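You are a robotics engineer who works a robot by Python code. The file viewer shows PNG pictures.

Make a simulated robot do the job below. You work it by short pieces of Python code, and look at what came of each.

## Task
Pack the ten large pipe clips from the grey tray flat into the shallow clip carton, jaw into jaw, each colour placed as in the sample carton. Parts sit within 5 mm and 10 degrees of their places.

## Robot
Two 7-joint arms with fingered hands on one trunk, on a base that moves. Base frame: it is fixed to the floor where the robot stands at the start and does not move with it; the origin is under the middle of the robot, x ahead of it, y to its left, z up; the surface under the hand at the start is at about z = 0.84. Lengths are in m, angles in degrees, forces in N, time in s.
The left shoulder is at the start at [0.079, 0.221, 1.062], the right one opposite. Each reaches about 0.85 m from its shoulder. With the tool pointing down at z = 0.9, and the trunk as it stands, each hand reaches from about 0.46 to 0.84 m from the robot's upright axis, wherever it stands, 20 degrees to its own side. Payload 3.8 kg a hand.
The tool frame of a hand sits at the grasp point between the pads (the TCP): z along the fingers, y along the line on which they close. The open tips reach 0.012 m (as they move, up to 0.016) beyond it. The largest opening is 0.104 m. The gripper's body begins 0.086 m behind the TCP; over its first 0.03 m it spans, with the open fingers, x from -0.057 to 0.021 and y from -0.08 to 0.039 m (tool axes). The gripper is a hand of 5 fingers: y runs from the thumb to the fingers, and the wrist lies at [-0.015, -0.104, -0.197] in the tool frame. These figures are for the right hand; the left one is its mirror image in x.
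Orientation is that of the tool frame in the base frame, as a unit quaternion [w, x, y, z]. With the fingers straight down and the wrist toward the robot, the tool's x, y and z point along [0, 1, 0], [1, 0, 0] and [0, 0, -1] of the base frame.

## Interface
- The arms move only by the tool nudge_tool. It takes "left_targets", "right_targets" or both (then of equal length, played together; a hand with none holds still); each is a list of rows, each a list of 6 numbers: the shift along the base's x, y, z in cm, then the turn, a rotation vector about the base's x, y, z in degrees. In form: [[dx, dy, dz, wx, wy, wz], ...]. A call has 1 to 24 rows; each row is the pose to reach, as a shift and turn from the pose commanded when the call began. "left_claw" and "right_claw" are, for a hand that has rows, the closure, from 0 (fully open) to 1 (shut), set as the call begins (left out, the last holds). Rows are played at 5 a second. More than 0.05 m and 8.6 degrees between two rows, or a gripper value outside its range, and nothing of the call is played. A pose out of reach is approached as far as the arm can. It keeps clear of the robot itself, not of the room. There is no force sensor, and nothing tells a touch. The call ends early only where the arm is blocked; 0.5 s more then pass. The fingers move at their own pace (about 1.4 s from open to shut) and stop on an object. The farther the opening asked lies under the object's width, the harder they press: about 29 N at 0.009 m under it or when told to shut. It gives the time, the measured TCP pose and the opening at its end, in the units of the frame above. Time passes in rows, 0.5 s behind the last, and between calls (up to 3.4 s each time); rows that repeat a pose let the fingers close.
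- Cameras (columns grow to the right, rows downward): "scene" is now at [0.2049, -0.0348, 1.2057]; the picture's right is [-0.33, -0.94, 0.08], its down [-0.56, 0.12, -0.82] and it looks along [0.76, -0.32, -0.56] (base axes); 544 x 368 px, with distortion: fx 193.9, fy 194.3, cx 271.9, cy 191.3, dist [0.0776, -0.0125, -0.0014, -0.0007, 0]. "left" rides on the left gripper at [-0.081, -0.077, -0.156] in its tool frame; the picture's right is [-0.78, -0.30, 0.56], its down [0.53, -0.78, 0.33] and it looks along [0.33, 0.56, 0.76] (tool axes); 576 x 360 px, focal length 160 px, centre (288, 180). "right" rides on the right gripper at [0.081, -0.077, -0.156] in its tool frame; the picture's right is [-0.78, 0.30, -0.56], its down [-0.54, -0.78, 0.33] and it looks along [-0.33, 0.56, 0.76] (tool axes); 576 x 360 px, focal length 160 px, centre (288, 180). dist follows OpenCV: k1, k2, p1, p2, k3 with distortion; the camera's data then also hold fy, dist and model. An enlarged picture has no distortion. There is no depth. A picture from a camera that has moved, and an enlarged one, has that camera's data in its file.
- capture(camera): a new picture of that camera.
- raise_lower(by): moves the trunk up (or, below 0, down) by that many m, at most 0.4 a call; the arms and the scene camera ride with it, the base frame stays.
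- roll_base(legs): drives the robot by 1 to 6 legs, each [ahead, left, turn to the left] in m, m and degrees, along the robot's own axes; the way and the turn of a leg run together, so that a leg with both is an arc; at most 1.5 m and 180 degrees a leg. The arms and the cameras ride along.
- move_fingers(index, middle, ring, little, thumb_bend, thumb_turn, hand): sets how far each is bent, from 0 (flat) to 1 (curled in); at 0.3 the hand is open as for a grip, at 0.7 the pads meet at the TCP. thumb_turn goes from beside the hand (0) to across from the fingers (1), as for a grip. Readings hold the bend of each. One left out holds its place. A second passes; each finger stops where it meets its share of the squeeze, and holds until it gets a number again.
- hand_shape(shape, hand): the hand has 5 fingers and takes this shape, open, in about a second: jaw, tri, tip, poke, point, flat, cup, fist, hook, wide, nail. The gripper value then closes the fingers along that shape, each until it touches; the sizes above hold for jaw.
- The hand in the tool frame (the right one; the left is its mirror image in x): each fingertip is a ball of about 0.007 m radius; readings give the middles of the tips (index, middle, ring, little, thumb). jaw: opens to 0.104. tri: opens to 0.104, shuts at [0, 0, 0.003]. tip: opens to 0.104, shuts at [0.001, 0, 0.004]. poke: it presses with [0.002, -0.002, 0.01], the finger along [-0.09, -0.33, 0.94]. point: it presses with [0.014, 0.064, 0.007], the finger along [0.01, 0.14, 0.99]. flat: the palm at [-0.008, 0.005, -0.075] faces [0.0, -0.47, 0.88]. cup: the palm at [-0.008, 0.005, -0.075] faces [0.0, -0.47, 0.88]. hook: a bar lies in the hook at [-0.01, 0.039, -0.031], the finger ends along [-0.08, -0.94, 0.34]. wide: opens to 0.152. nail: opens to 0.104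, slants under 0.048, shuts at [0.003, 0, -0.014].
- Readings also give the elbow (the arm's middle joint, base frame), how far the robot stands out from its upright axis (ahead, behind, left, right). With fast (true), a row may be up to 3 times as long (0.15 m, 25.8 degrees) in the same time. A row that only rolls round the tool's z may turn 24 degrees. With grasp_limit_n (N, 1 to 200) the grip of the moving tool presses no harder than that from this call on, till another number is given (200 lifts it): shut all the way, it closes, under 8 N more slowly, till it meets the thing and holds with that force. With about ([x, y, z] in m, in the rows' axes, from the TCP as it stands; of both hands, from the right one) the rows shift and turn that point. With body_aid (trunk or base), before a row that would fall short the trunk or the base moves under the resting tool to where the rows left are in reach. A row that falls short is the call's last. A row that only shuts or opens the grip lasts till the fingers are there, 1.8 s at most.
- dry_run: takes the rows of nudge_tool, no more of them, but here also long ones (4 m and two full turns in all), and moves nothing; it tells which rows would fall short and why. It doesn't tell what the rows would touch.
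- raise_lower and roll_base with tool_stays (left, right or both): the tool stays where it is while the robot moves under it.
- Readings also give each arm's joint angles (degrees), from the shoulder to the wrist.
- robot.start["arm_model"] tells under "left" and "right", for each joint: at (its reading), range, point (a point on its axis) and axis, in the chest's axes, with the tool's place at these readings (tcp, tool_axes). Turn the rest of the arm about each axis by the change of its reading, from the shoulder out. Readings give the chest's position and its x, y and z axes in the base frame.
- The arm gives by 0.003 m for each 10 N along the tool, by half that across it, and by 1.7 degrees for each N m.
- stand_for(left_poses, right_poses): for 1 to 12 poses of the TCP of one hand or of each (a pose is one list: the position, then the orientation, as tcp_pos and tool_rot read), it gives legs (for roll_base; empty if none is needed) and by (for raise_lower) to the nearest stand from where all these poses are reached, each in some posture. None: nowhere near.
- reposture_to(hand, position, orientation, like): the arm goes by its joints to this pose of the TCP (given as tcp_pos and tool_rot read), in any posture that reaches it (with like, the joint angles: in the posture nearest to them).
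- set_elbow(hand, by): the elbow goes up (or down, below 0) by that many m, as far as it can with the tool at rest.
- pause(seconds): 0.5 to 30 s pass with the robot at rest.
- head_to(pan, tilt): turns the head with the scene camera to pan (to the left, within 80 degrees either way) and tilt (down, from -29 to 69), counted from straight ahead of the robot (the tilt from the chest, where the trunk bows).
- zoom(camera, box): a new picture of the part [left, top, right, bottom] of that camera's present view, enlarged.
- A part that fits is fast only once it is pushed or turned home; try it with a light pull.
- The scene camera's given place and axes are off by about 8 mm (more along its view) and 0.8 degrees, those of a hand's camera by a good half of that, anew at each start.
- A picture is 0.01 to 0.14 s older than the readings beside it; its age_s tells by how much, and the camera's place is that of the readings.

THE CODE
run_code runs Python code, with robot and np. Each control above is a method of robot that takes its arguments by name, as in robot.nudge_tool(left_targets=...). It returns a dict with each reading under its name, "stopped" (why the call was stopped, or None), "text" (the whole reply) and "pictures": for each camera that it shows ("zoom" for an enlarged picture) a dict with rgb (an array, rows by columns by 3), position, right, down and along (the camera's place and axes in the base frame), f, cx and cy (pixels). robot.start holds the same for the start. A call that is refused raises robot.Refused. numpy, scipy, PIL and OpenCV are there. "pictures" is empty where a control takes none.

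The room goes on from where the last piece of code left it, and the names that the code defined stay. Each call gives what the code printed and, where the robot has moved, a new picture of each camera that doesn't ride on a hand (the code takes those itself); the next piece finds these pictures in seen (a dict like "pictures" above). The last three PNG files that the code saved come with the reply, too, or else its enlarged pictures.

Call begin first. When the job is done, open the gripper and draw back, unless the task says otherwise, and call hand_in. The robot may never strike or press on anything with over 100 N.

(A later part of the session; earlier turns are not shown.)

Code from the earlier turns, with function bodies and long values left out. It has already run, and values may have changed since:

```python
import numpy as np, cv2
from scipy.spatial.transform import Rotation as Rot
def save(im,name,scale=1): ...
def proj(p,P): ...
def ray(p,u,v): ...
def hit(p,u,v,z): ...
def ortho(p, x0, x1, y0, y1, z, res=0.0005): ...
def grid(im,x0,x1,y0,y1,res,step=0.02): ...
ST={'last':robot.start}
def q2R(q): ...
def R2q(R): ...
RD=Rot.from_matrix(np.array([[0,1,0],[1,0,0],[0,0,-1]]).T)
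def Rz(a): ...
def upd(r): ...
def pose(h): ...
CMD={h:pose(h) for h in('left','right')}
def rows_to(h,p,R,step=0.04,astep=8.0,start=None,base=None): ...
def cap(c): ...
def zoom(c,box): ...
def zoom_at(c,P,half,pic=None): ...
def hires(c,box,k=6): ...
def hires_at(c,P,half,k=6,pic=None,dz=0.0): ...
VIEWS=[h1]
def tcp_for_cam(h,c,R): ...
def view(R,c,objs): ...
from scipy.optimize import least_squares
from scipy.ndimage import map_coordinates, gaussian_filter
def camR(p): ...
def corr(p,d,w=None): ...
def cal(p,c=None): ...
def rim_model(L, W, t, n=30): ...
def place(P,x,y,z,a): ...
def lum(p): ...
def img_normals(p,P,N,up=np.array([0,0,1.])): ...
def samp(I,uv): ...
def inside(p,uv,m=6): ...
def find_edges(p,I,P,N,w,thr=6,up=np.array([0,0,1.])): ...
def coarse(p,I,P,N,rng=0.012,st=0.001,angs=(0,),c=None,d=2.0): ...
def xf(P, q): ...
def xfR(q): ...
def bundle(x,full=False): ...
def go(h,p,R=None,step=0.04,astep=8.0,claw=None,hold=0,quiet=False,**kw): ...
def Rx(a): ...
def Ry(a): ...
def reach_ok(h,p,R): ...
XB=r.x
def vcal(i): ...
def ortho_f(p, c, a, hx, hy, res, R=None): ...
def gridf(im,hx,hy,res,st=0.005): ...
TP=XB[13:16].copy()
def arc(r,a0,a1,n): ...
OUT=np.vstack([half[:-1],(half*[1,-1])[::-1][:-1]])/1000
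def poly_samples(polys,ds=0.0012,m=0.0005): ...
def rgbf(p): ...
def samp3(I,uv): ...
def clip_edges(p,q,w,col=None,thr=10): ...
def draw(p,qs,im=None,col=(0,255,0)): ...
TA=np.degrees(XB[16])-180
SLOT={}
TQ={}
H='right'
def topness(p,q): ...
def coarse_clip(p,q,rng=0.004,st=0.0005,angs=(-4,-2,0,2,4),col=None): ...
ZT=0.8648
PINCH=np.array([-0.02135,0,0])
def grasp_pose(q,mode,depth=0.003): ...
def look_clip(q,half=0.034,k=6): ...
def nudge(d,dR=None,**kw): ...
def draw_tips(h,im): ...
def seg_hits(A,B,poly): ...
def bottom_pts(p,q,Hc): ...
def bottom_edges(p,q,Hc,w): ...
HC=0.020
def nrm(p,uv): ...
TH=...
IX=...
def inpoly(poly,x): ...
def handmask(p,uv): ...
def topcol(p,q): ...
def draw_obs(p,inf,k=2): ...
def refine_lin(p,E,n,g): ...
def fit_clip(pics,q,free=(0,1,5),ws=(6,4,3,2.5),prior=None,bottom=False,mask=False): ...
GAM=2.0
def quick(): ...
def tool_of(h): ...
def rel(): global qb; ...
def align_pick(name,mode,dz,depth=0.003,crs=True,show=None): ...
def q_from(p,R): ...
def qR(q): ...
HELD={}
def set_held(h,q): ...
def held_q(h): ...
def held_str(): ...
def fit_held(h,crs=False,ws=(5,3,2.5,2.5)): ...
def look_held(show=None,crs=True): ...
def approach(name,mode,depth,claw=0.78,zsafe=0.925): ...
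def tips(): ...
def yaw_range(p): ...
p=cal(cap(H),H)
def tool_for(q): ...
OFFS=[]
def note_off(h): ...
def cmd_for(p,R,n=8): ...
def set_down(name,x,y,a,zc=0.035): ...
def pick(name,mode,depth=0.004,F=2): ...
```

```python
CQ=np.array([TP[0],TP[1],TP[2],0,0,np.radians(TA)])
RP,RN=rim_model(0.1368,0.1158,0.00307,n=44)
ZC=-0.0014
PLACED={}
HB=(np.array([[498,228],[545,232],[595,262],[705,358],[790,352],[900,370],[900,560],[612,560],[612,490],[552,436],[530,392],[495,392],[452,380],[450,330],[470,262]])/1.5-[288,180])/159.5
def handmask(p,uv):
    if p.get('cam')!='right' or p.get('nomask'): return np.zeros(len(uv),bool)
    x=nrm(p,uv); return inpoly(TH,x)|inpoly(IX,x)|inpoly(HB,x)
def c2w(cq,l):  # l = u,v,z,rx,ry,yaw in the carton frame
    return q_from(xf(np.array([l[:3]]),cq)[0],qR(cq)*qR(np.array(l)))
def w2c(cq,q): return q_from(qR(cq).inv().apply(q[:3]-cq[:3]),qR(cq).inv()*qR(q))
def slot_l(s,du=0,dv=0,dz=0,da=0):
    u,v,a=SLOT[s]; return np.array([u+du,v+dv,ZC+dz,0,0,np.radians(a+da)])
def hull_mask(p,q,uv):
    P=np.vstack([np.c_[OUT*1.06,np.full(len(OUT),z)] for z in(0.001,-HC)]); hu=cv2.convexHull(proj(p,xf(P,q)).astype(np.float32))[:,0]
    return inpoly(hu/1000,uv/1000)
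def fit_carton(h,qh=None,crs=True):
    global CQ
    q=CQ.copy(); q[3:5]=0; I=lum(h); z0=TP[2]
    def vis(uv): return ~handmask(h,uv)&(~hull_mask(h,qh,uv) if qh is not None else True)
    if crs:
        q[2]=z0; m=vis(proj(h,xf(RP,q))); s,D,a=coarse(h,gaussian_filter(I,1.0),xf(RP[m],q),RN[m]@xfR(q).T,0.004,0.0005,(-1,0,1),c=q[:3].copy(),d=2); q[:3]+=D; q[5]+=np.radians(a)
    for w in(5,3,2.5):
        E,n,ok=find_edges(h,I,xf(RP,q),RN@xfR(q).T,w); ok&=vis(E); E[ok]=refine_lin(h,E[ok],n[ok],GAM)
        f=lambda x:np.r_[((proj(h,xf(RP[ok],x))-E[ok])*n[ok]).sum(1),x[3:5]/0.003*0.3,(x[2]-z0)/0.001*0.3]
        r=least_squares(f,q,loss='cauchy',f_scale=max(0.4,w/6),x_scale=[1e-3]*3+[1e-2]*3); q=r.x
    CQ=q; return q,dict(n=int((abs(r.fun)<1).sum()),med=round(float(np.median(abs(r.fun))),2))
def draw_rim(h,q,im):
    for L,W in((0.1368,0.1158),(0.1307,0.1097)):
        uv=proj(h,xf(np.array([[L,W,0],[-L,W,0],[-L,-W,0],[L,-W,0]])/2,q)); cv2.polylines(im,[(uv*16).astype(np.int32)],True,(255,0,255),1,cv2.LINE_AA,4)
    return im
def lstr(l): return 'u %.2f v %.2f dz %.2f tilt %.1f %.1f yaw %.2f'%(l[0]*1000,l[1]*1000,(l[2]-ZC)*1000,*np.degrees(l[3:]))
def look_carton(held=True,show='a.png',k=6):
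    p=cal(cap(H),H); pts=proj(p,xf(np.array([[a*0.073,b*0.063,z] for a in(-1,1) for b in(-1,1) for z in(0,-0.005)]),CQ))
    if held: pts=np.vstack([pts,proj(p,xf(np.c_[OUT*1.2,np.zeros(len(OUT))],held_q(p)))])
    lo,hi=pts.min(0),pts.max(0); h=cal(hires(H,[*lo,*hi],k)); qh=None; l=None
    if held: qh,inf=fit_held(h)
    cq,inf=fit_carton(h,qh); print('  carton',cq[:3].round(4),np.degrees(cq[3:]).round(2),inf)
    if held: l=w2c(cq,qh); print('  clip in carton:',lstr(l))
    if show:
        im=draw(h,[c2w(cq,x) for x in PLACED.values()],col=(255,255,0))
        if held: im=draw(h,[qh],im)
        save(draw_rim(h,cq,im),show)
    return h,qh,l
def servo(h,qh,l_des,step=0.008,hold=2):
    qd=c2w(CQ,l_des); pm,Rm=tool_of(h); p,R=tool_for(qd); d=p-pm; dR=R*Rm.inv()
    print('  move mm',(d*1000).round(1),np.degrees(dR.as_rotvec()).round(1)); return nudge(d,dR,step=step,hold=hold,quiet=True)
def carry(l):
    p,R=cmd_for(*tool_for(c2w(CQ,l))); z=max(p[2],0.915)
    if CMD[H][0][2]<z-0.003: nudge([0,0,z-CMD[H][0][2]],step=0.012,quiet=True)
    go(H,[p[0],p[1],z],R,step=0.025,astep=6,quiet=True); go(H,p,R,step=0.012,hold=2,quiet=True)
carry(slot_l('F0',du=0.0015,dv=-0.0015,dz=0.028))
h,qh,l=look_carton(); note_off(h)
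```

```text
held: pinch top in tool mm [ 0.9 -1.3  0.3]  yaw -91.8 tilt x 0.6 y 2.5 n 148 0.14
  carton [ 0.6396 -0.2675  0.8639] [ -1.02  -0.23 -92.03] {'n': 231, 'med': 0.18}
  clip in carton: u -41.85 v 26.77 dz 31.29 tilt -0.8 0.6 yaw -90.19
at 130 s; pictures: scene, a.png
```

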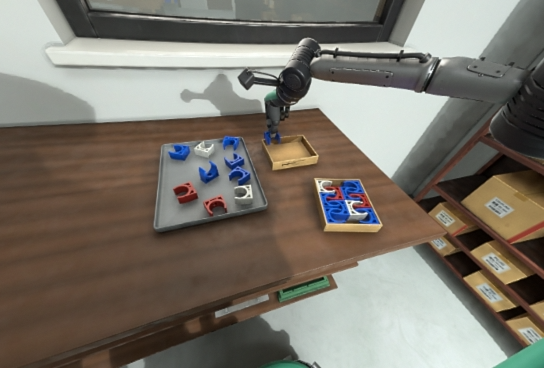

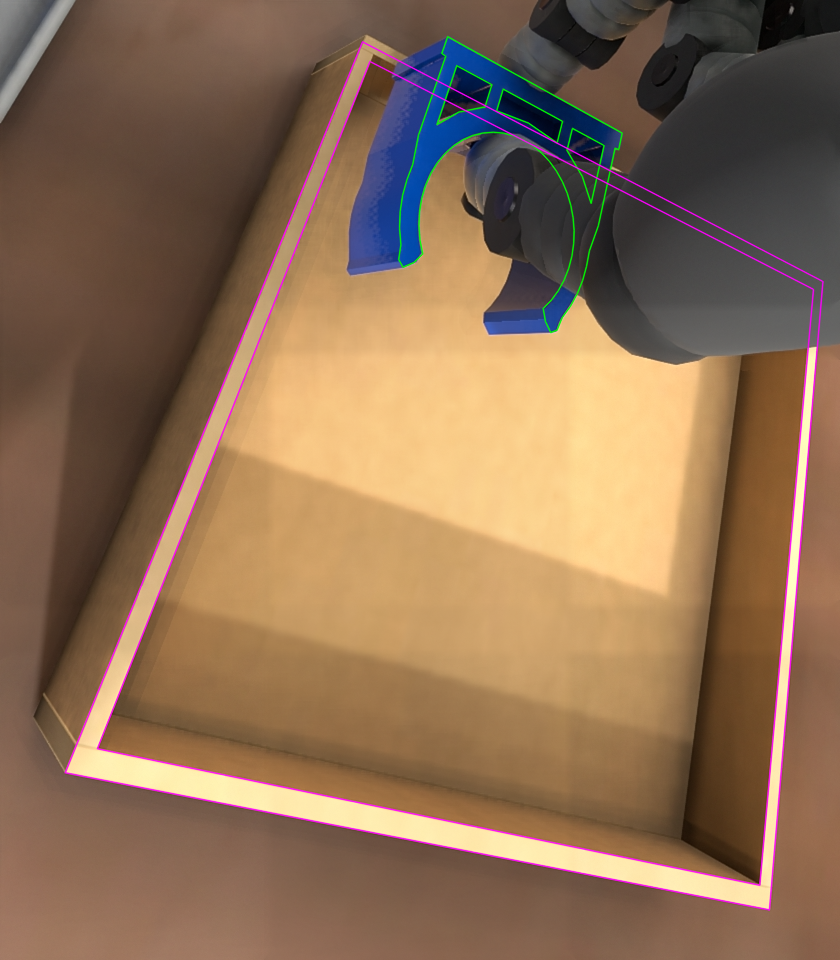

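```python
def rob(r,s): return np.sign(r)*s*np.sqrt(np.log1p((r/s)**2))
def rim_model2(L,W,t,ds=0.002):
    P=[];N=[]
    for (a,b,s) in((L/2,W/2,1),(L/2-t,W/2-t,-1)):
        for sg in(1,-1):
            for x in np.linspace(-a+0.001,a-0.001,int(2*a/ds)): P.append([x,sg*b,0]); N.append([0,sg*s,0])
            for y in np.linspace(-b+0.001,b-0.001,int(2*b/ds)): P.append([sg*a,y,0]); N.append([sg*s,0,0])
    return np.array(P),np.array(N,float)
# re-measure the carton's size with the gamma-corrected edges
def fit_size(i):
    v=VIEWS[i]; c=vcal(i); o=XB[9:13] if v['obj']=='S' else XB[13:17]; x=np.r_[o[0],o[1],o[3],0.1368,0.1158,0.00307]
    def mod(x): 
        P,N=rim_model(*x[3:]); q=np.array([x[0],x[1],o[2],0,0,x[2]]); return xf(P,q),N@xfR(q).T
    E,n,ok=find_edges(c,lum(v),*mod(x),3); E[ok]=refine_lin(c,E[ok],n[ok],GAM)
    r=least_squares(lambda x:((proj(c,mod(x)[0][ok])-E[ok])*n[ok]).sum(1),x,loss='cauchy',f_scale=0.4,x_scale=1e-3)
    print(i,v['obj'],(r.x[3:]*1000).round(2),np.median(abs(r.fun)).round(2))
for i in(0,1,2,4,6,8,9,11,13): fit_size(i)
RP,RN=rim_model2(0.1368,0.1158,0.003)
def fit_carton(h,qh=None,crs=True,dbg=None):
    global CQ
    q=CQ.copy(); q[3:5]=0; I=lum(h); z0=TP[2]
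    def vis(uv): return ~handmask(h,uv)&(~hull_mask(h,qh,uv) if qh is not None else True)
    if crs:
        q[2]=z0; m=vis(proj(h,xf(RP,q))); s,D,a=coarse(h,gaussian_filter(I,1.0),xf(RP[m],q),RN[m]@xfR(q).T,0.004,0.0005,(-1,0,1),c=q[:3].copy(),d=2); q[:3]+=D; q[5]+=np.radians(a)
    for w in(6,4,3,2.5):
        E,n,ok=find_edges(h,I,xf(RP,q),RN@xfR(q).T,w); ok&=vis(E); E[ok]=refine_lin(h,E[ok],n[ok],GAM)
        e=lambda x:((proj(h,xf(RP[ok],x))-E[ok])*n[ok]).sum(1)
        f=lambda x:np.r_[rob(e(x),max(0.4,w/4)),x[3:5]/0.002*1.0,(x[2]-z0)/0.001*0.5]
        r=least_squares(f,q,x_scale=[1e-3]*3+[1e-2]*3); q=r.x
    CQ=q; res=e(q); inf=dict(n=int((abs(res)<1).sum()),med=round(float(np.median(abs(res))),2))
    if dbg: save(draw_obs(h,dict(obs=[(None,E[ok],None)],res=res),1),dbg)
    return q,inf
cq,inf=fit_carton(h,qh,dbg='b.png'); print(cq[:3].round(4),np.degrees(cq[3:]).round(2),inf); print(lstr(w2c(cq,qh)))
```

```text
0 S [136.88 115.76   3.01] 0.12
1 S [136.95 115.82   3.08] 0.07
2 S [136.88 115.81   3.02] 0.09
4 T [136.76 115.79   3.07] 0.04
6 T [136.71 115.69   3.01] 0.06
8 T [136.69 115.74   3.02] 0.05
9 T [136.77 115.67   3.03] 0.06
11 S [136.91 115.78   3.04] 0.07
13 S [136.88 115.75   3.  ] 0.08
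[ 0.6401 -0.2667  0.8657] [-8.00e-02  5.00e-02 -9.22e+01] {'n': 317, 'med': 0.1}
u -41.53 v 26.02 dz 28.98 tilt -0.5 -0.3 yaw -90.02
at 130 s; pictures: b.png
```

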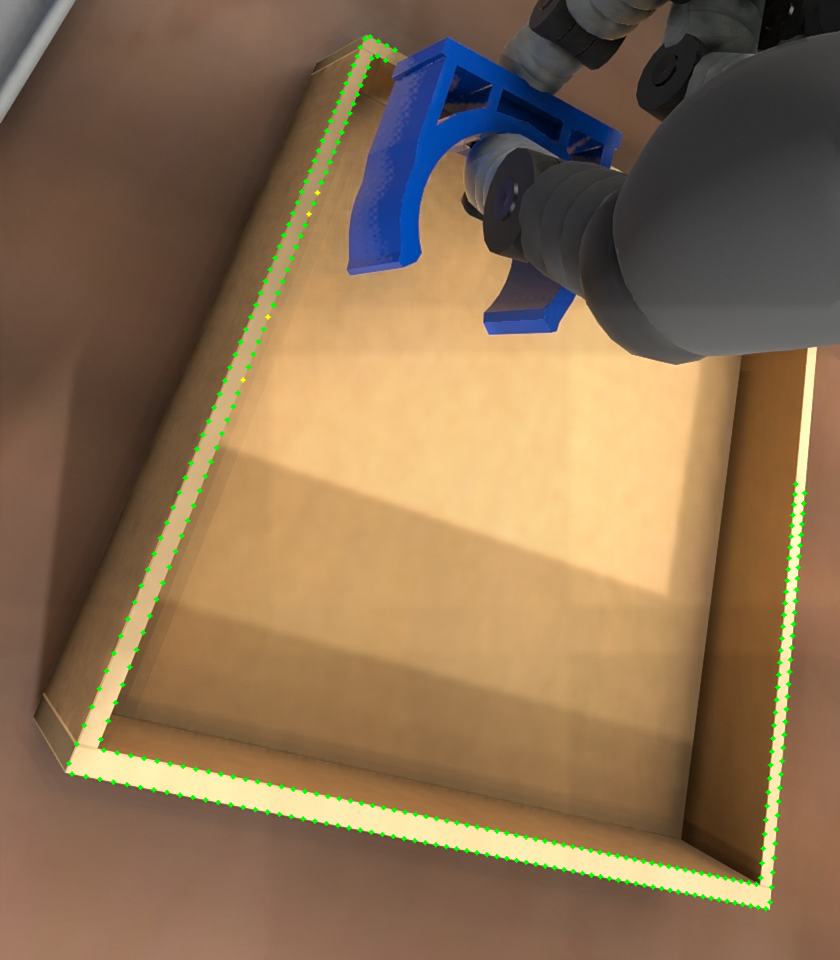

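```python
servo(h,qh,slot_l('F0',du=0.001,dv=-0.001,dz=0.016),step=0.006)
h,qh,l=look_carton(); note_off(h)
servo(h,qh,slot_l('F0',du=-0.0003,dv=0.0002,dz=0.0133),step=0.004)
h,qh,l=look_carton(); note_off(h)
s=cap('scene'); uv=proj(s,pose('right')[0]); save(zoom('scene',[uv[0]-45,uv[1]-30,uv[0]+45,uv[1]+31])['rgb'],'c.png',1.5)
```

```text
move mm [  0.3   0.8 -12.8] [ 0.3 -0.5  0. ]
  held: pinch top in tool mm [ 0.8 -1.2  0.3]  yaw -91.8 tilt x 0.5 y 2.6 n 152 0.17
  carton [ 0.6395 -0.2662  0.866 ] [-5.000e-02  4.000e-02 -9.223e+01] {'n': 298, 'med': 0.1}
  clip in carton: u -42.32 v 26.04 dz 16.08 tilt 0.1 0.1 yaw -89.96
  move mm [ 1.5  1.3 -2.8] [-0.1  0.1 -0. ]
  held: pinch top in tool mm [ 0.8 -1.2  0.4]  yaw -91.8 tilt x 0.6 y 2.5 n 142 0.26
  carton [ 0.6396 -0.2663  0.8649] [-1.10e-01  8.00e-02 -9.23e+01] {'n': 288, 'med': 0.1}
  clip in carton: u -43.06 v 27.59 dz 13.19 tilt 0.1 0.1 yaw -90.03
at 131 s; pictures: scene, a.png, c.png
```

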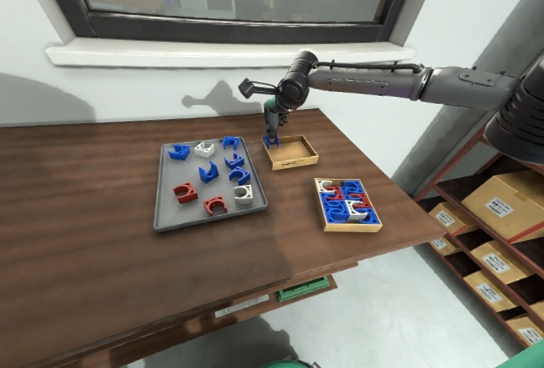

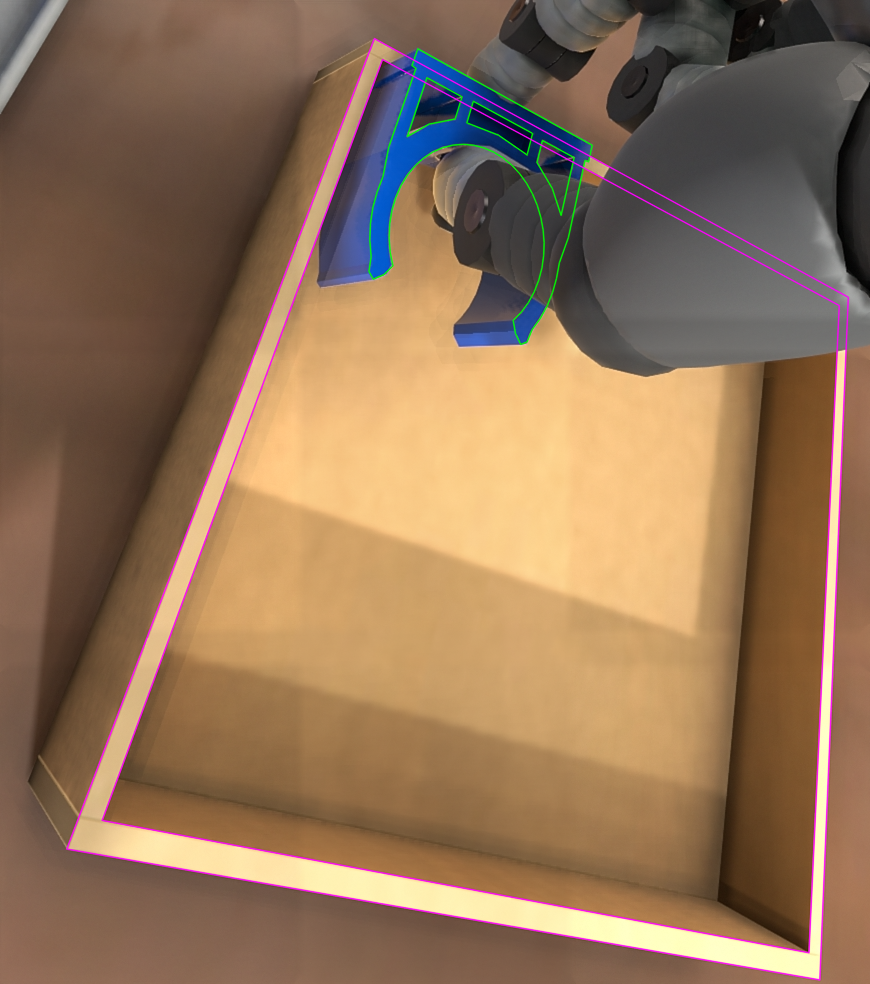

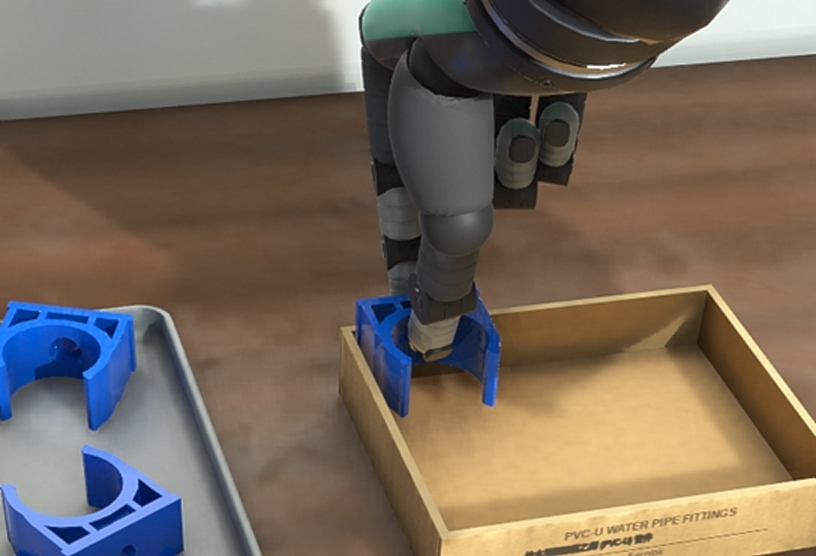

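```python
def fit_placed(h,names,free=(0,1,5),crs=False):
    for s in names:
        l=PLACED[s].copy(); q=c2w(CQ,l)
        if crs: q,sc=coarse_clip(h,q,rng=0.003,col=topcol(h,q))
        q,inf=fit_clip([h],q,free=free,ws=(4,3,2.5),mask=True); l=w2c(CQ,q); d=l-slot_l(s); d[5]=(d[5]+np.pi)%(2*np.pi)-np.pi
        print('  %s du %.2f dv %.2f dz %.2f tilt %.1f %.1f da %.2f'%(s,*(d[:3]*1000),*np.degrees(d[3:])),inf['n'],inf['med'])
        if inf['n']>70: PLACED[s]=l
def release(slot,l,claw=0.82):
    nudge([0,0,0],claw=claw,hold=3,quiet=True); print(tips())
    nudge([0,0,0.03],step=0.008,quiet=True)
    l=l.copy(); l[2]=ZC; l[3:5]=0; PLACED[slot]=l
def survey(new=None,show='a.png'):
    p=tcp_for_cam(H,[0.605,-0.262,1.075],RD); go(H,*cmd_for(p,RD),step=0.03,hold=1,quiet=True)
    h,_,_=look_carton(held=False,show=None); note_off(h)
    if new: fit_placed(h,[new],crs=True); fit_placed(h,[new],free=range(6)); 
    for s in PLACED: PLACED[s][2]=ZC; PLACED[s][3:5]=0
    fit_placed(h,list(PLACED))
    o=dict(h); o['rgb']=draw_rim(h,CQ,draw(h,[c2w(CQ,x) for x in PLACED.values()]))
    save(ortho_f(o,CQ[:3]+[0,0,ZC],np.degrees(CQ[5]),0.076,0.066,0.00017),show); return h
servo(h,qh,slot_l('F0',du=-0.0003,dv=0.0002,dz=0.0128),step=0.004)
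h,qh,l=look_carton(show=None)
release('F0',l)
hs=survey('F0')
```

```text
move mm [-0.1  0.7 -0.4] [-0.1  0.1  0. ]
  held: pinch top in tool mm [ 0.8 -1.3  0.3]  yaw -91.8 tilt x 0.5 y 2.5 n 131 0.24
  carton [ 0.6395 -0.2665  0.8667] [-6.000e-02  1.000e-01 -9.229e+01] {'n': 270, 'med': 0.1}
  clip in carton: u -44.25 v 27.98 dz 12.98 tilt 0.2 0.1 yaw -89.99
w 0.0191 idx [ 0.2 16.8  4.5] mid [ -7.8  -4.7 -47.1] th [  0.7 -16.7   3. ]
  carton [ 0.6407 -0.267   0.865 ] [-6.000e-02  7.000e-02 -9.229e+01] {'n': 488, 'med': 0.06}
  F0 du -0.63 dv -0.84 dz -0.00 tilt -0.0 0.0 da -0.20 209 0.35
  F0 du -0.81 dv -0.49 dz -0.80 tilt -0.4 0.2 da -0.15 205 0.24
  F0 du -0.63 dv -0.84 dz -0.00 tilt -0.0 -0.0 da -0.20 209 0.35
at 137 s; pictures: scene, a.png
```

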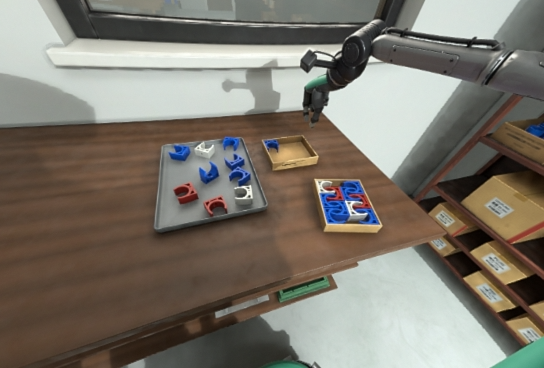

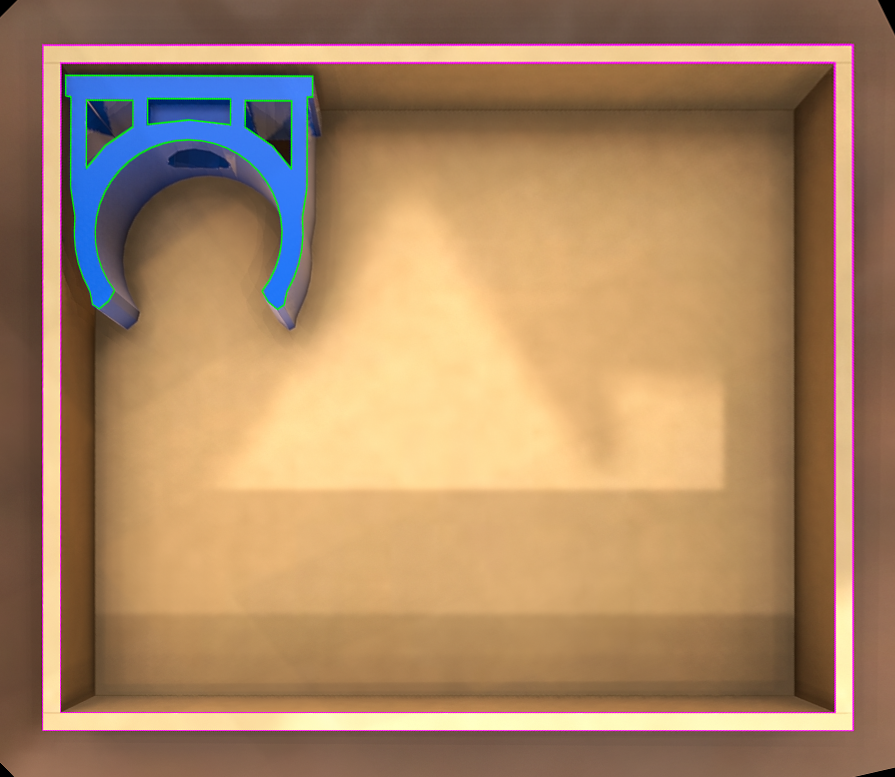

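```python
print(reach_ok(H,*grasp_pose(TQ['w2'],'thumb')[:2])[1][:200])
ok=pick('w2','thumb')
```

```text
every row is in reach
right fingertips at the last pose, as now bent (base frame): [[0.5, -0.126, 0.862], [0.495, -0.104, 0.914], [0.479, -0.098, 0.922], [0.468, -0.096, 0.928], [0.506, -0.091, 0.864]
w2 n 187 0.19 q [ 0.5057 -0.0883  0.8633] 80.7 d mm [-0.2 -0.  -0.8] dR [-0.1 -0.1  0. ]
w2 n 171 0.17 q [ 0.5062 -0.0882  0.8641] 80.6 d mm [ 1.1 -0.2 -0.5] dR [-0.1 -0.1 -0. ]
w2 n 161 0.2 q [ 0.5068 -0.0884  0.8641] 80.6 d mm [-0.9  0.1 -1.1] dR [0.  0.4 0. ]
  before: pinch top in tool mm [-0.9 -0.4  0.6]  yaw -90.0 tilt x 0.4 y -0.0
w 0.0100 idx [ 0.7 11.6  4.1] mid [ -7.4  -3.7 -51. ] th [  0.3 -12.1   3. ]
  held: pinch top in tool mm [-0.6  1.5 -0. ]  yaw -89.5 tilt x 0.0 y 0.5 n 134 0.16
  held: pinch top in tool mm [-0.6  1.4 -0.1]  yaw -89.4 tilt x -0.0 y 0.7 n 139 0.16
  held: pinch top in tool mm [-0.6  1.5 -0.1]  yaw -89.4 tilt x -0.1 y 0.7 n 140 0.16
  held: pinch top in tool mm [-0.6  1.5  0. ]  yaw -89.4 tilt x -0.5 y 0.9 n 159 0.19
w 0.0100 idx [ 0.7 11.6  4.1] mid [ -7.4  -3.7 -51. ] th [  0.3 -12.1   3. ]
at 148 s; pictures: scene, a.png
```

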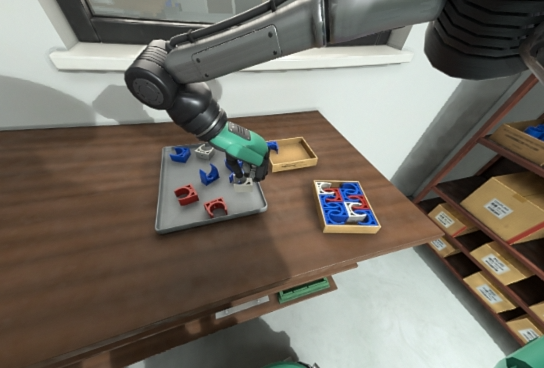

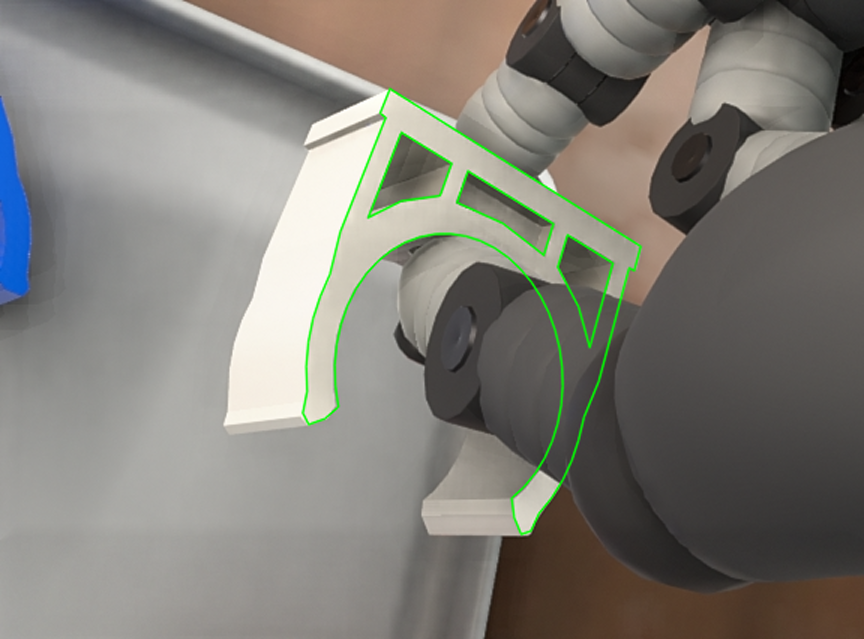

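```python
def dz_floor(over_rim=True):
    # height of the clip over its seat when the fingertips are about 0.5 mm over the rim / the neighbours
    pin=HELD['p']+HELD['R'].apply(PINCH); low=0.0118-pin[2]
    return low+(0.0012 if over_rim else 0.0003)
def insert(slot,entry,final,over_rim=True,tol=0.00045):
    carry(slot_l(slot,*entry,dz=0.029))
    h,qh,l=look_carton(); note_off(h)
    des=slot_l(slot,*entry,dz=0.0235); servo(h,qh,des,step=0.006)
    for _ in range(3):
        h,qh,l=look_carton(); note_off(h)
        if np.abs(l-des)[:2].max()<0.0006 and abs(np.degrees(l[3:]-des[3:])).max()<0.6: break
        servo(h,qh,des,step=0.006)
    p0=HELD['p'].copy(); R0=HELD['R']
    servo(h,qh,slot_l(slot,*entry,dz=0.0165),step=0.003)
    h,qh,l=look_carton(); note_off(h)
    sl=np.linalg.norm(HELD['p']-p0); an=np.degrees((HELD['R']*R0.inv()).magnitude())
    if sl>0.0012 or an>2: print('MOVED IN HAND',sl,an); return False,h,qh,l
    for _ in range(3):
        des=slot_l(slot,*final,dz=dz_floor(over_rim)); servo(h,qh,des,step=0.003)
        h,qh,l=look_carton(); note_off(h)
        if np.abs(l-des)[:2].max()<tol and abs(l[2]-des[2])<0.0008: break
    sl=np.linalg.norm(HELD['p']-p0); an=np.degrees((HELD['R']*R0.inv()).magnitude())
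    if sl>0.0015 or an>3: print('MOVED IN HAND',sl,an); return False,h,qh,l
    return True,h,qh,l
ok,h,qh,l=insert('F2',(-0.001,-0.001),(0.0003,0.0002))
```

```text
held: pinch top in tool mm [-0.3  1.3 -0.3]  yaw -89.4 tilt x -0.2 y 0.8 n 112 0.13
  carton [ 0.64   -0.2658  0.8665] [-2.000e-02 -1.000e-02 -9.237e+01] {'n': 404, 'med': 0.07}
  clip in carton: u 43.27 v 26.37 dz 28.63 tilt 0.1 -0.3 yaw -90.23
  move mm [-0.1  1.  -5.1] [0.3 0.  0.2]
  held: pinch top in tool mm [-0.3  1.3 -0.2]  yaw -89.4 tilt x -0.2 y 0.7 n 116 0.13
  carton [ 0.64   -0.2672  0.8663] [-4.000e-02  3.000e-02 -9.239e+01] {'n': 404, 'med': 0.07}
  clip in carton: u 42.10 v 26.25 dz 23.65 tilt 0.2 -0.3 yaw -89.71
  move mm [ 0.  -0.4 -7.2] [ 0.3  0.1 -0.3]
  held: pinch top in tool mm [-0.8  1.3 -0.6]  yaw -93.3 tilt x -0.1 y 2.3 n 108 0.14
  carton [ 0.64   -0.2666  0.865 ] [-5.000e-02  6.000e-02 -9.227e+01] {'n': 404, 'med': 0.07}
  clip in carton: u 44.81 v 26.44 dz 17.88 tilt -1.9 -0.1 yaw -86.31
MOVED IN HAND 0.0021111627296435016 4.2084116155374796
at 156 s; pictures: scene, a.png
```

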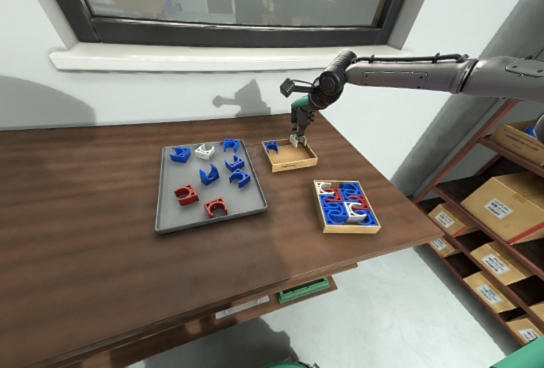

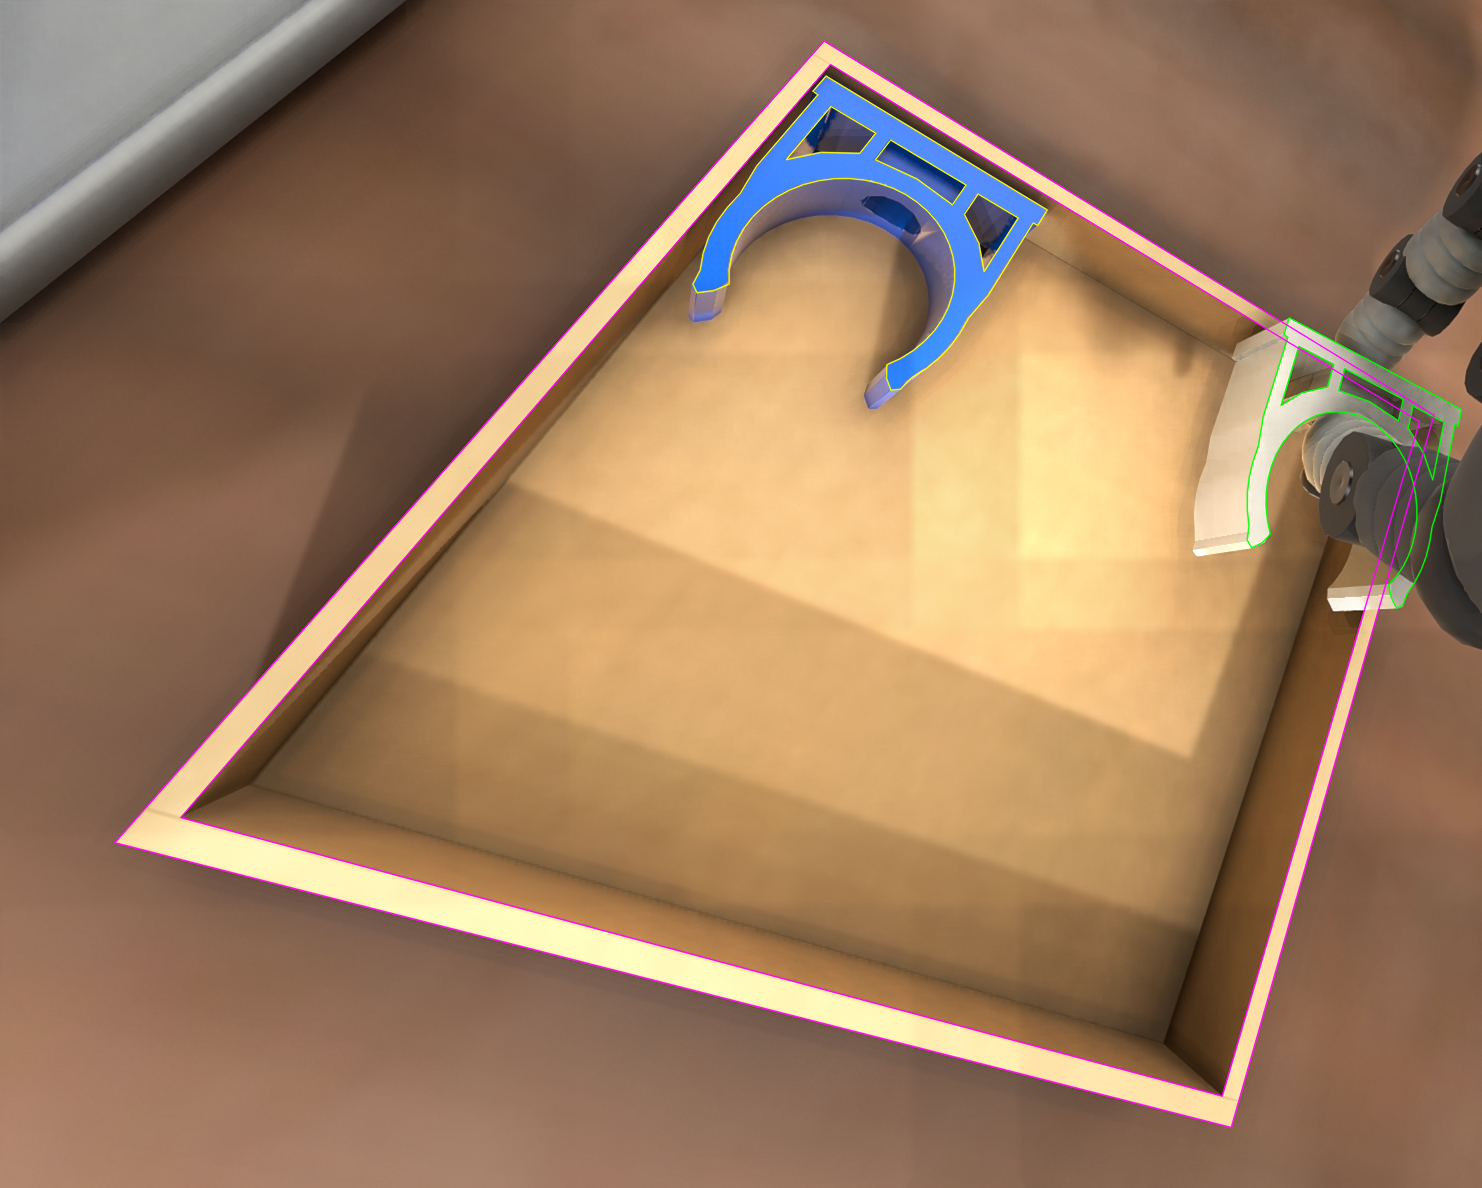

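```python
print(tips()); print(ST['last']['text'][ST['last']['text'].find('right_tcp'):])
print(np.round(np.array(OFFS[-5:])*[1000,1000,1000,57.3,57.3,57.3],1))
h2=look_clip(held_q(h),half=0.03); q,inf=fit_held(h2); save(draw_obs(h2,inf),'a.png'); print(lstr(w2c(CQ,q)))
s=cap('scene'); uv=proj(s,pose('right')[0]); save(zoom('scene',[uv[0]-45,uv[1]-30,uv[0]+45,uv[1]+31])['rgb'],'c.png',2)
```

```text
w 0.0113 idx [ 0.7 11.6  4.1] mid [ -7.4  -3.7 -51. ] th [ -1.1 -11.9   1.6]
right_tcp_pos: [0.6855, -0.3113, 0.8809]
right_tool_rot: [0.005, 0.718, 0.696, 0.001]
right_grip_width: 0.0113
right_shape: tip
right_bend: [0.66, 0.95, 0.97, 0.99, 0.66, 1.0]
right_fingertips: [[0.0007, 0.0116, 0.0041], [-0.0074, -0.0037, -0.051], [-0.0245, -0.0069, -0.0593], [-0.036, -0.0083, -0.0658], [-0.0011, -0.0119, 0.0016]]
right_joint angles: [121.7, 50.2, -119.0, 79.1, 82.7, -46.6, 36.9]
right_elbow: [0.2729, -0.4286, 1.1348]
right joints allow a turn about the tool's z of: [100.0, -70.0]
trunk travel left (down, up): [-0.164, 0.293]
robot x, y, heading: [0.0027, -0.0023, -0.1]
stands out: [0.727, 0.316, 0.575, 0.502]
chest position: [0.0333, 0.0001, 1.0899]
chest axes: [[0.9757, 0.0, -0.2191], [0.0, 1.0, 0.0], [0.2191, 0.0, 0.9757]]
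head pan, tilt: [-19.7, 35.0]
[[-0.6 -0.4 -0.3  0.1  0.4  0.1]
 [ 0.2 -0.2  1.3  0.2 -0.2 -0. ]
 [-1.2 -0.7  1.2  0.2  0.3 -0.2]
 [-1.2 -1.7  1.3 -0.1  0.3  0. ]
 [-1.  -1.6  0.2 -0.2  0.7 -0.1]]
  held: pinch top in tool mm [-0.8  1.4 -0.4]  yaw -93.4 tilt x -0.2 y 2.2 n 115 0.15
u 44.88 v 26.51 dz 17.72 tilt -1.9 -0.1 yaw -86.24
at 156 s; pictures: a.png, c.png
```

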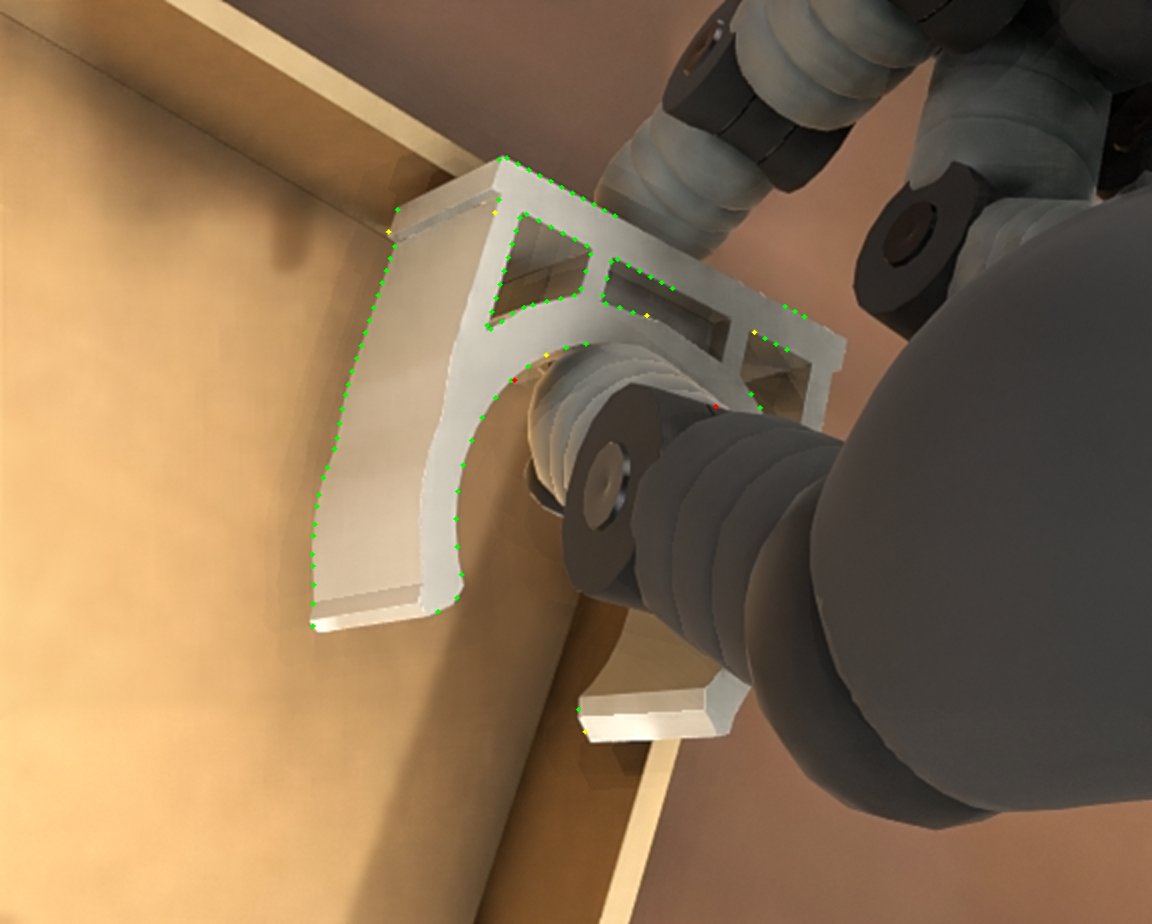

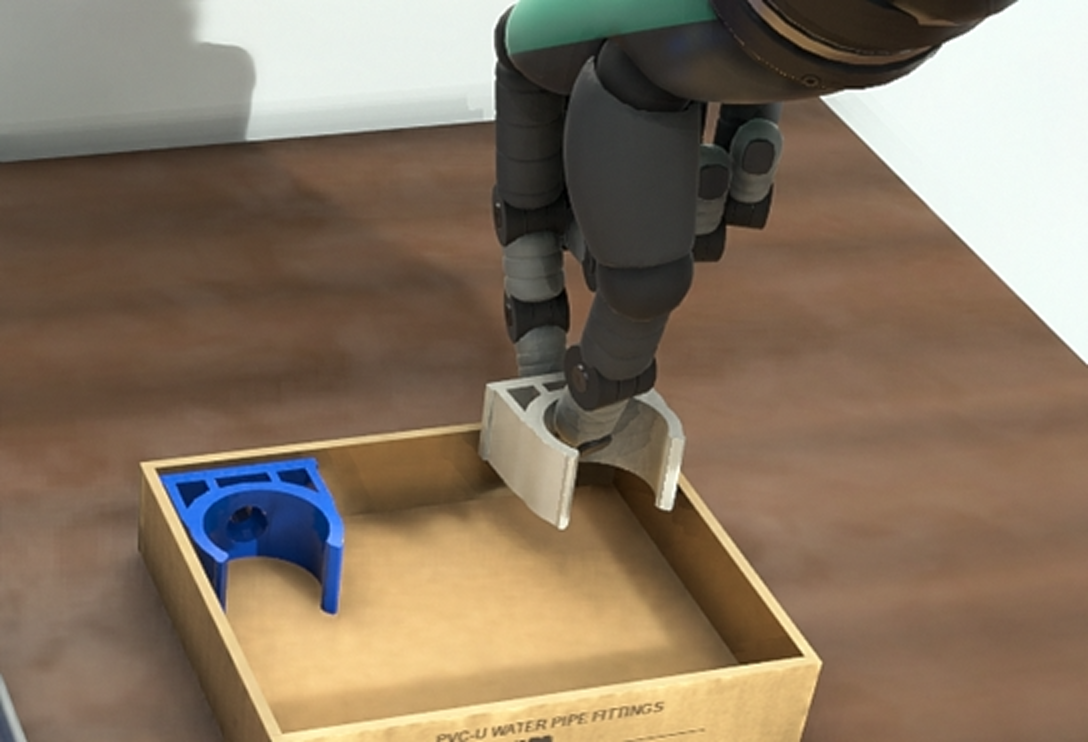

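```python
THc=nrm(h2,np.array([(520,420),(530,368),(573,333),(642,333),(703,380),(738,405),(800,412),(830,425),(875,336),(956,260),(1060,210),(1152,180),(1500,180),(1500,835),(950,840),(846,810),(775,735),(742,695),(646,636),(570,606),(550,525),(517,493)])/2)
IXc=nrm(h2,np.array([(588,205),(600,162),(655,92),(675,48),(725,-10),(1500,-400),(1500,185),(1152,185),(920,350),(845,303),(845,240),(800,203),(772,210),(700,262),(640,228)])/2)
HB=(np.array([[498,228],[545,232],[595,262],[705,358],[790,352],[900,370],[900,560],[612,560],[612,490],[552,436],[530,392],[500,385],[490,330],[495,262]])/1.5-[288,180])/159.5
def handmask(p,uv):
    if p.get('cam')!='right' or p.get('nomask'): return np.zeros(len(uv),bool)
    x=nrm(p,uv); closed=p.get('state',ST['last'])['right_grip_width']<0.0145
    return (inpoly(THc,x)|inpoly(IXc,x) if closed else inpoly(TH,x)|inpoly(IX,x))|inpoly(HB,x)
h,qh,l=look_carton(show=None)
servo(h,qh,slot_l('F2',-0.0008,-0.0008,dz=0.017),step=0.003)
h,qh,l=look_carton()
def finish(slot,final,over_rim=True,tol=0.00045,n=3):
    global h,qh,l
    for _ in range(n):
        p0=HELD['p'].copy(); R0=HELD['R']
        des=slot_l(slot,*final,dz=dz_floor(over_rim)); servo(h,qh,des,step=0.003)
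        h,qh,l=look_carton(); note_off(h)
        sl=np.linalg.norm(HELD['p']-p0); an=np.degrees((HELD['R']*R0.inv()).magnitude())
        if sl>0.0015 or an>2.5: print('MOVED IN HAND',sl,an); return False
        if np.abs(l-des)[:2].max()<tol and abs(l[2]-des[2])<0.0008: break
    return True
finish('F2',(0.0003,0.0002)); print(tips())
```

```text
held: pinch top in tool mm [-0.8  1.4 -0.5]  yaw -93.4 tilt x -0.1 y 2.2 n 150 0.15
  carton [ 0.64   -0.2666  0.865 ] [-5.000e-02  6.000e-02 -9.228e+01] {'n': 404, 'med': 0.07}
  clip in carton: u 44.83 v 26.47 dz 17.82 tilt -1.9 -0.1 yaw -86.26
  move mm [ 0.2  0.9 -0.2] [-0.  -1.9 -3.7]
  held: pinch top in tool mm [-0.8  1.4 -0.5]  yaw -93.4 tilt x -0.1 y 2.1 n 148 0.18
  carton [ 0.641  -0.2669  0.8656] [-9.000e-02  4.000e-02 -9.232e+01] {'n': 403, 'med': 0.07}
  clip in carton: u 42.17 v 26.71 dz 16.52 tilt 0.5 0.2 yaw -89.74
  move mm [ 0.7 -1.7 -3.2] [-0.2  0.5 -0.3]
  held: pinch top in tool mm [-0.5  1.1 -0.2]  yaw -91.5 tilt x -0.2 y 0.1 n 155 0.16
  carton [ 0.6411 -0.2662  0.8659] [-1.000e-02  2.000e-02 -9.219e+01] {'n': 403, 'med': 0.07}
  clip in carton: u 42.78 v 26.75 dz 13.03 tilt 1.8 -0.2 yaw -92.32
MOVED IN HAND 0.0014365049303736385 2.7676999304685346
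w 0.0104 idx [ 0.7 11.6  4.1] mid [ -7.4  -3.7 -51. ] th [ -0.4 -12.1   2.6]
at 157 s; pictures: scene, a.png
```

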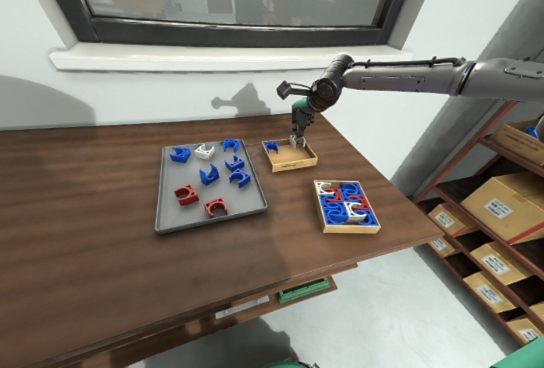

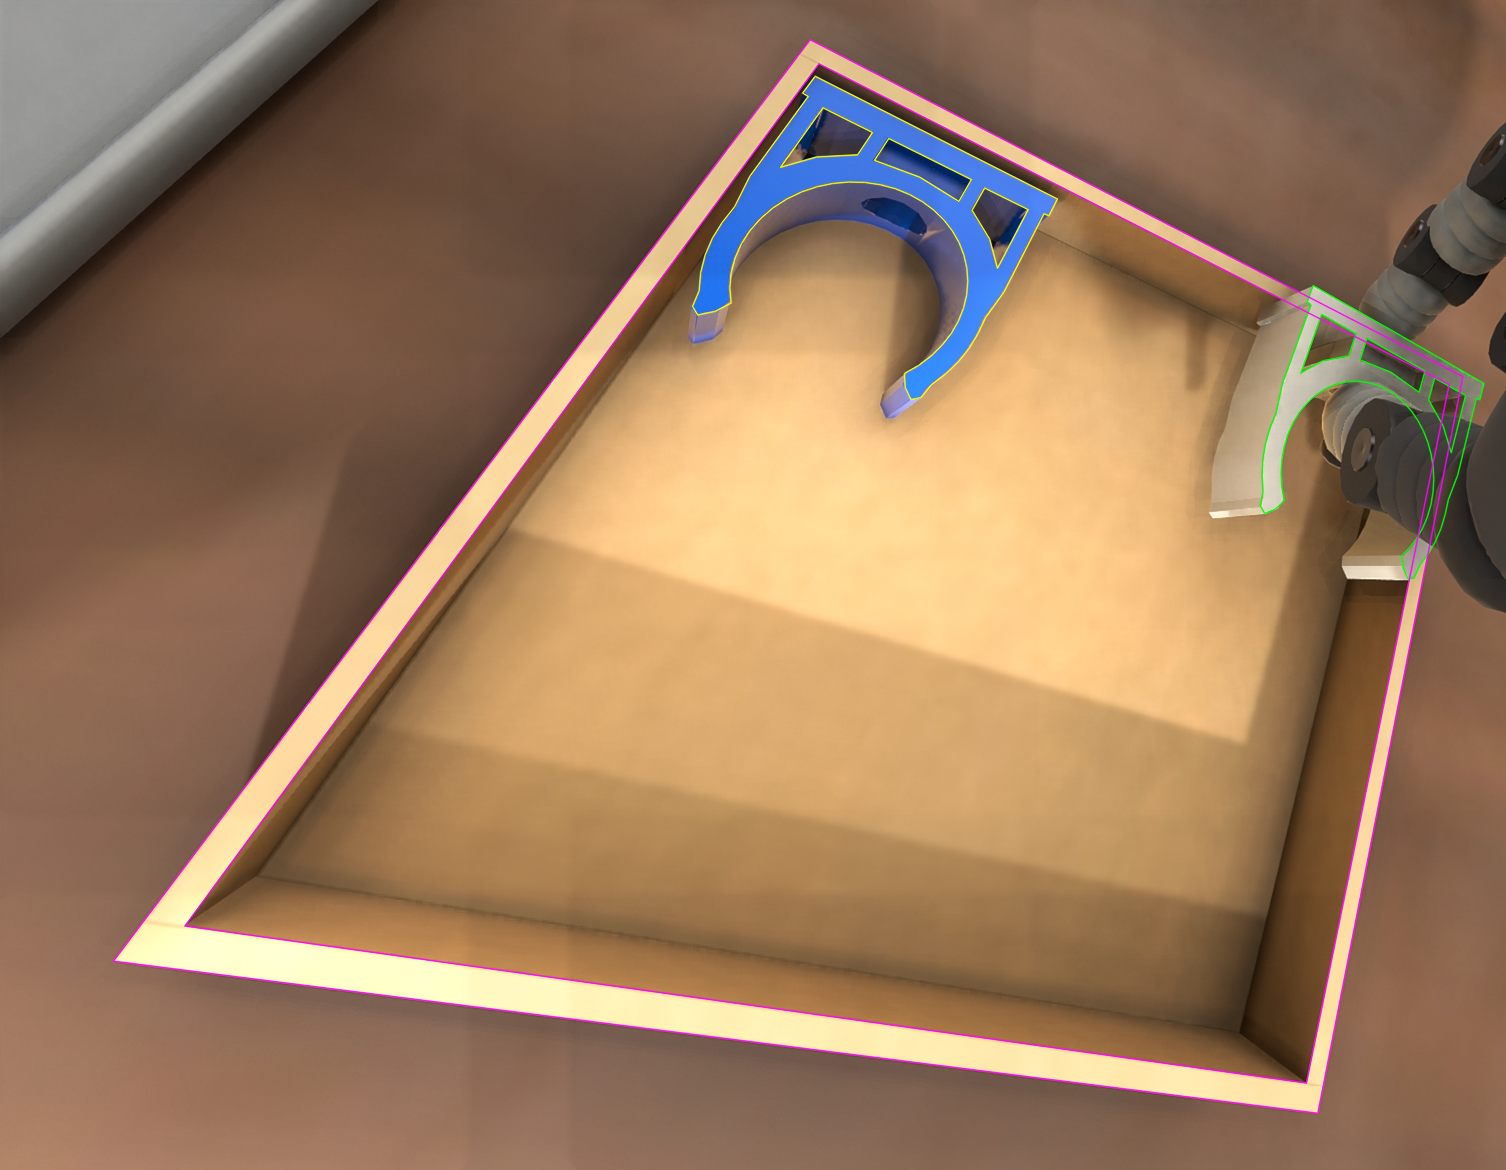

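```python
ok=finish('F2',(0.0003,0.0001),n=2); print(tips())
if ok:
    release('F2',l); hs=survey('F2')
```

```text
move mm [ 0.6 -0.1 -0.5] [0.2 1.8 2.3]
  held: pinch top in tool mm [-0.6  1.2 -0.1]  yaw -91.4 tilt x -0.3 y 0.1 n 148 0.18
  carton [ 0.6403 -0.2671  0.8654] [-7.000e-02 -0.000e+00 -9.206e+01] {'n': 404, 'med': 0.07}
  clip in carton: u 43.20 v 27.22 dz 12.98 tilt -0.1 0.2 yaw -89.80
  move mm [ 0.1 -0.6  0.2] [-0.2 -0.1 -0.2]
  held: pinch top in tool mm [-0.5  1.2 -0.2]  yaw -91.4 tilt x -0.2 y 0.0 n 145 0.17
  carton [ 0.6401 -0.2666  0.8652] [-1.000e-02  5.000e-02 -9.213e+01] {'n': 403, 'med': 0.07}
  clip in carton: u 44.13 v 27.31 dz 13.12 tilt -0.0 0.2 yaw -90.32
w 0.0104 idx [ 0.7 11.6  4.1] mid [ -7.4  -3.7 -51. ] th [ -0.4 -12.1   2.6]
w 0.0182 idx [-0.2 15.8  3.8] mid [ -7.8  -3.7 -46.8] th [ -0.4 -16.4   3.2]
  carton [ 0.6404 -0.2673  0.8658] [-2.000e-02  3.000e-02 -9.216e+01] {'n': 488, 'med': 0.07}
  F2 du 0.37 dv 0.33 dz 0.00 tilt 0.0 0.0 da 0.15 208 0.17
  F2 du 0.43 dv 0.47 dz -0.20 tilt -0.4 0.1 da 0.12 209 0.12
  F0 du -0.63 dv -0.86 dz -0.00 tilt 0.0 0.0 da -0.22 209 0.35
  F2 du 0.37 dv 0.33 dz -0.00 tilt -0.0 -0.0 da 0.15 208 0.17
at 163 s; pictures: scene, a.png
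```

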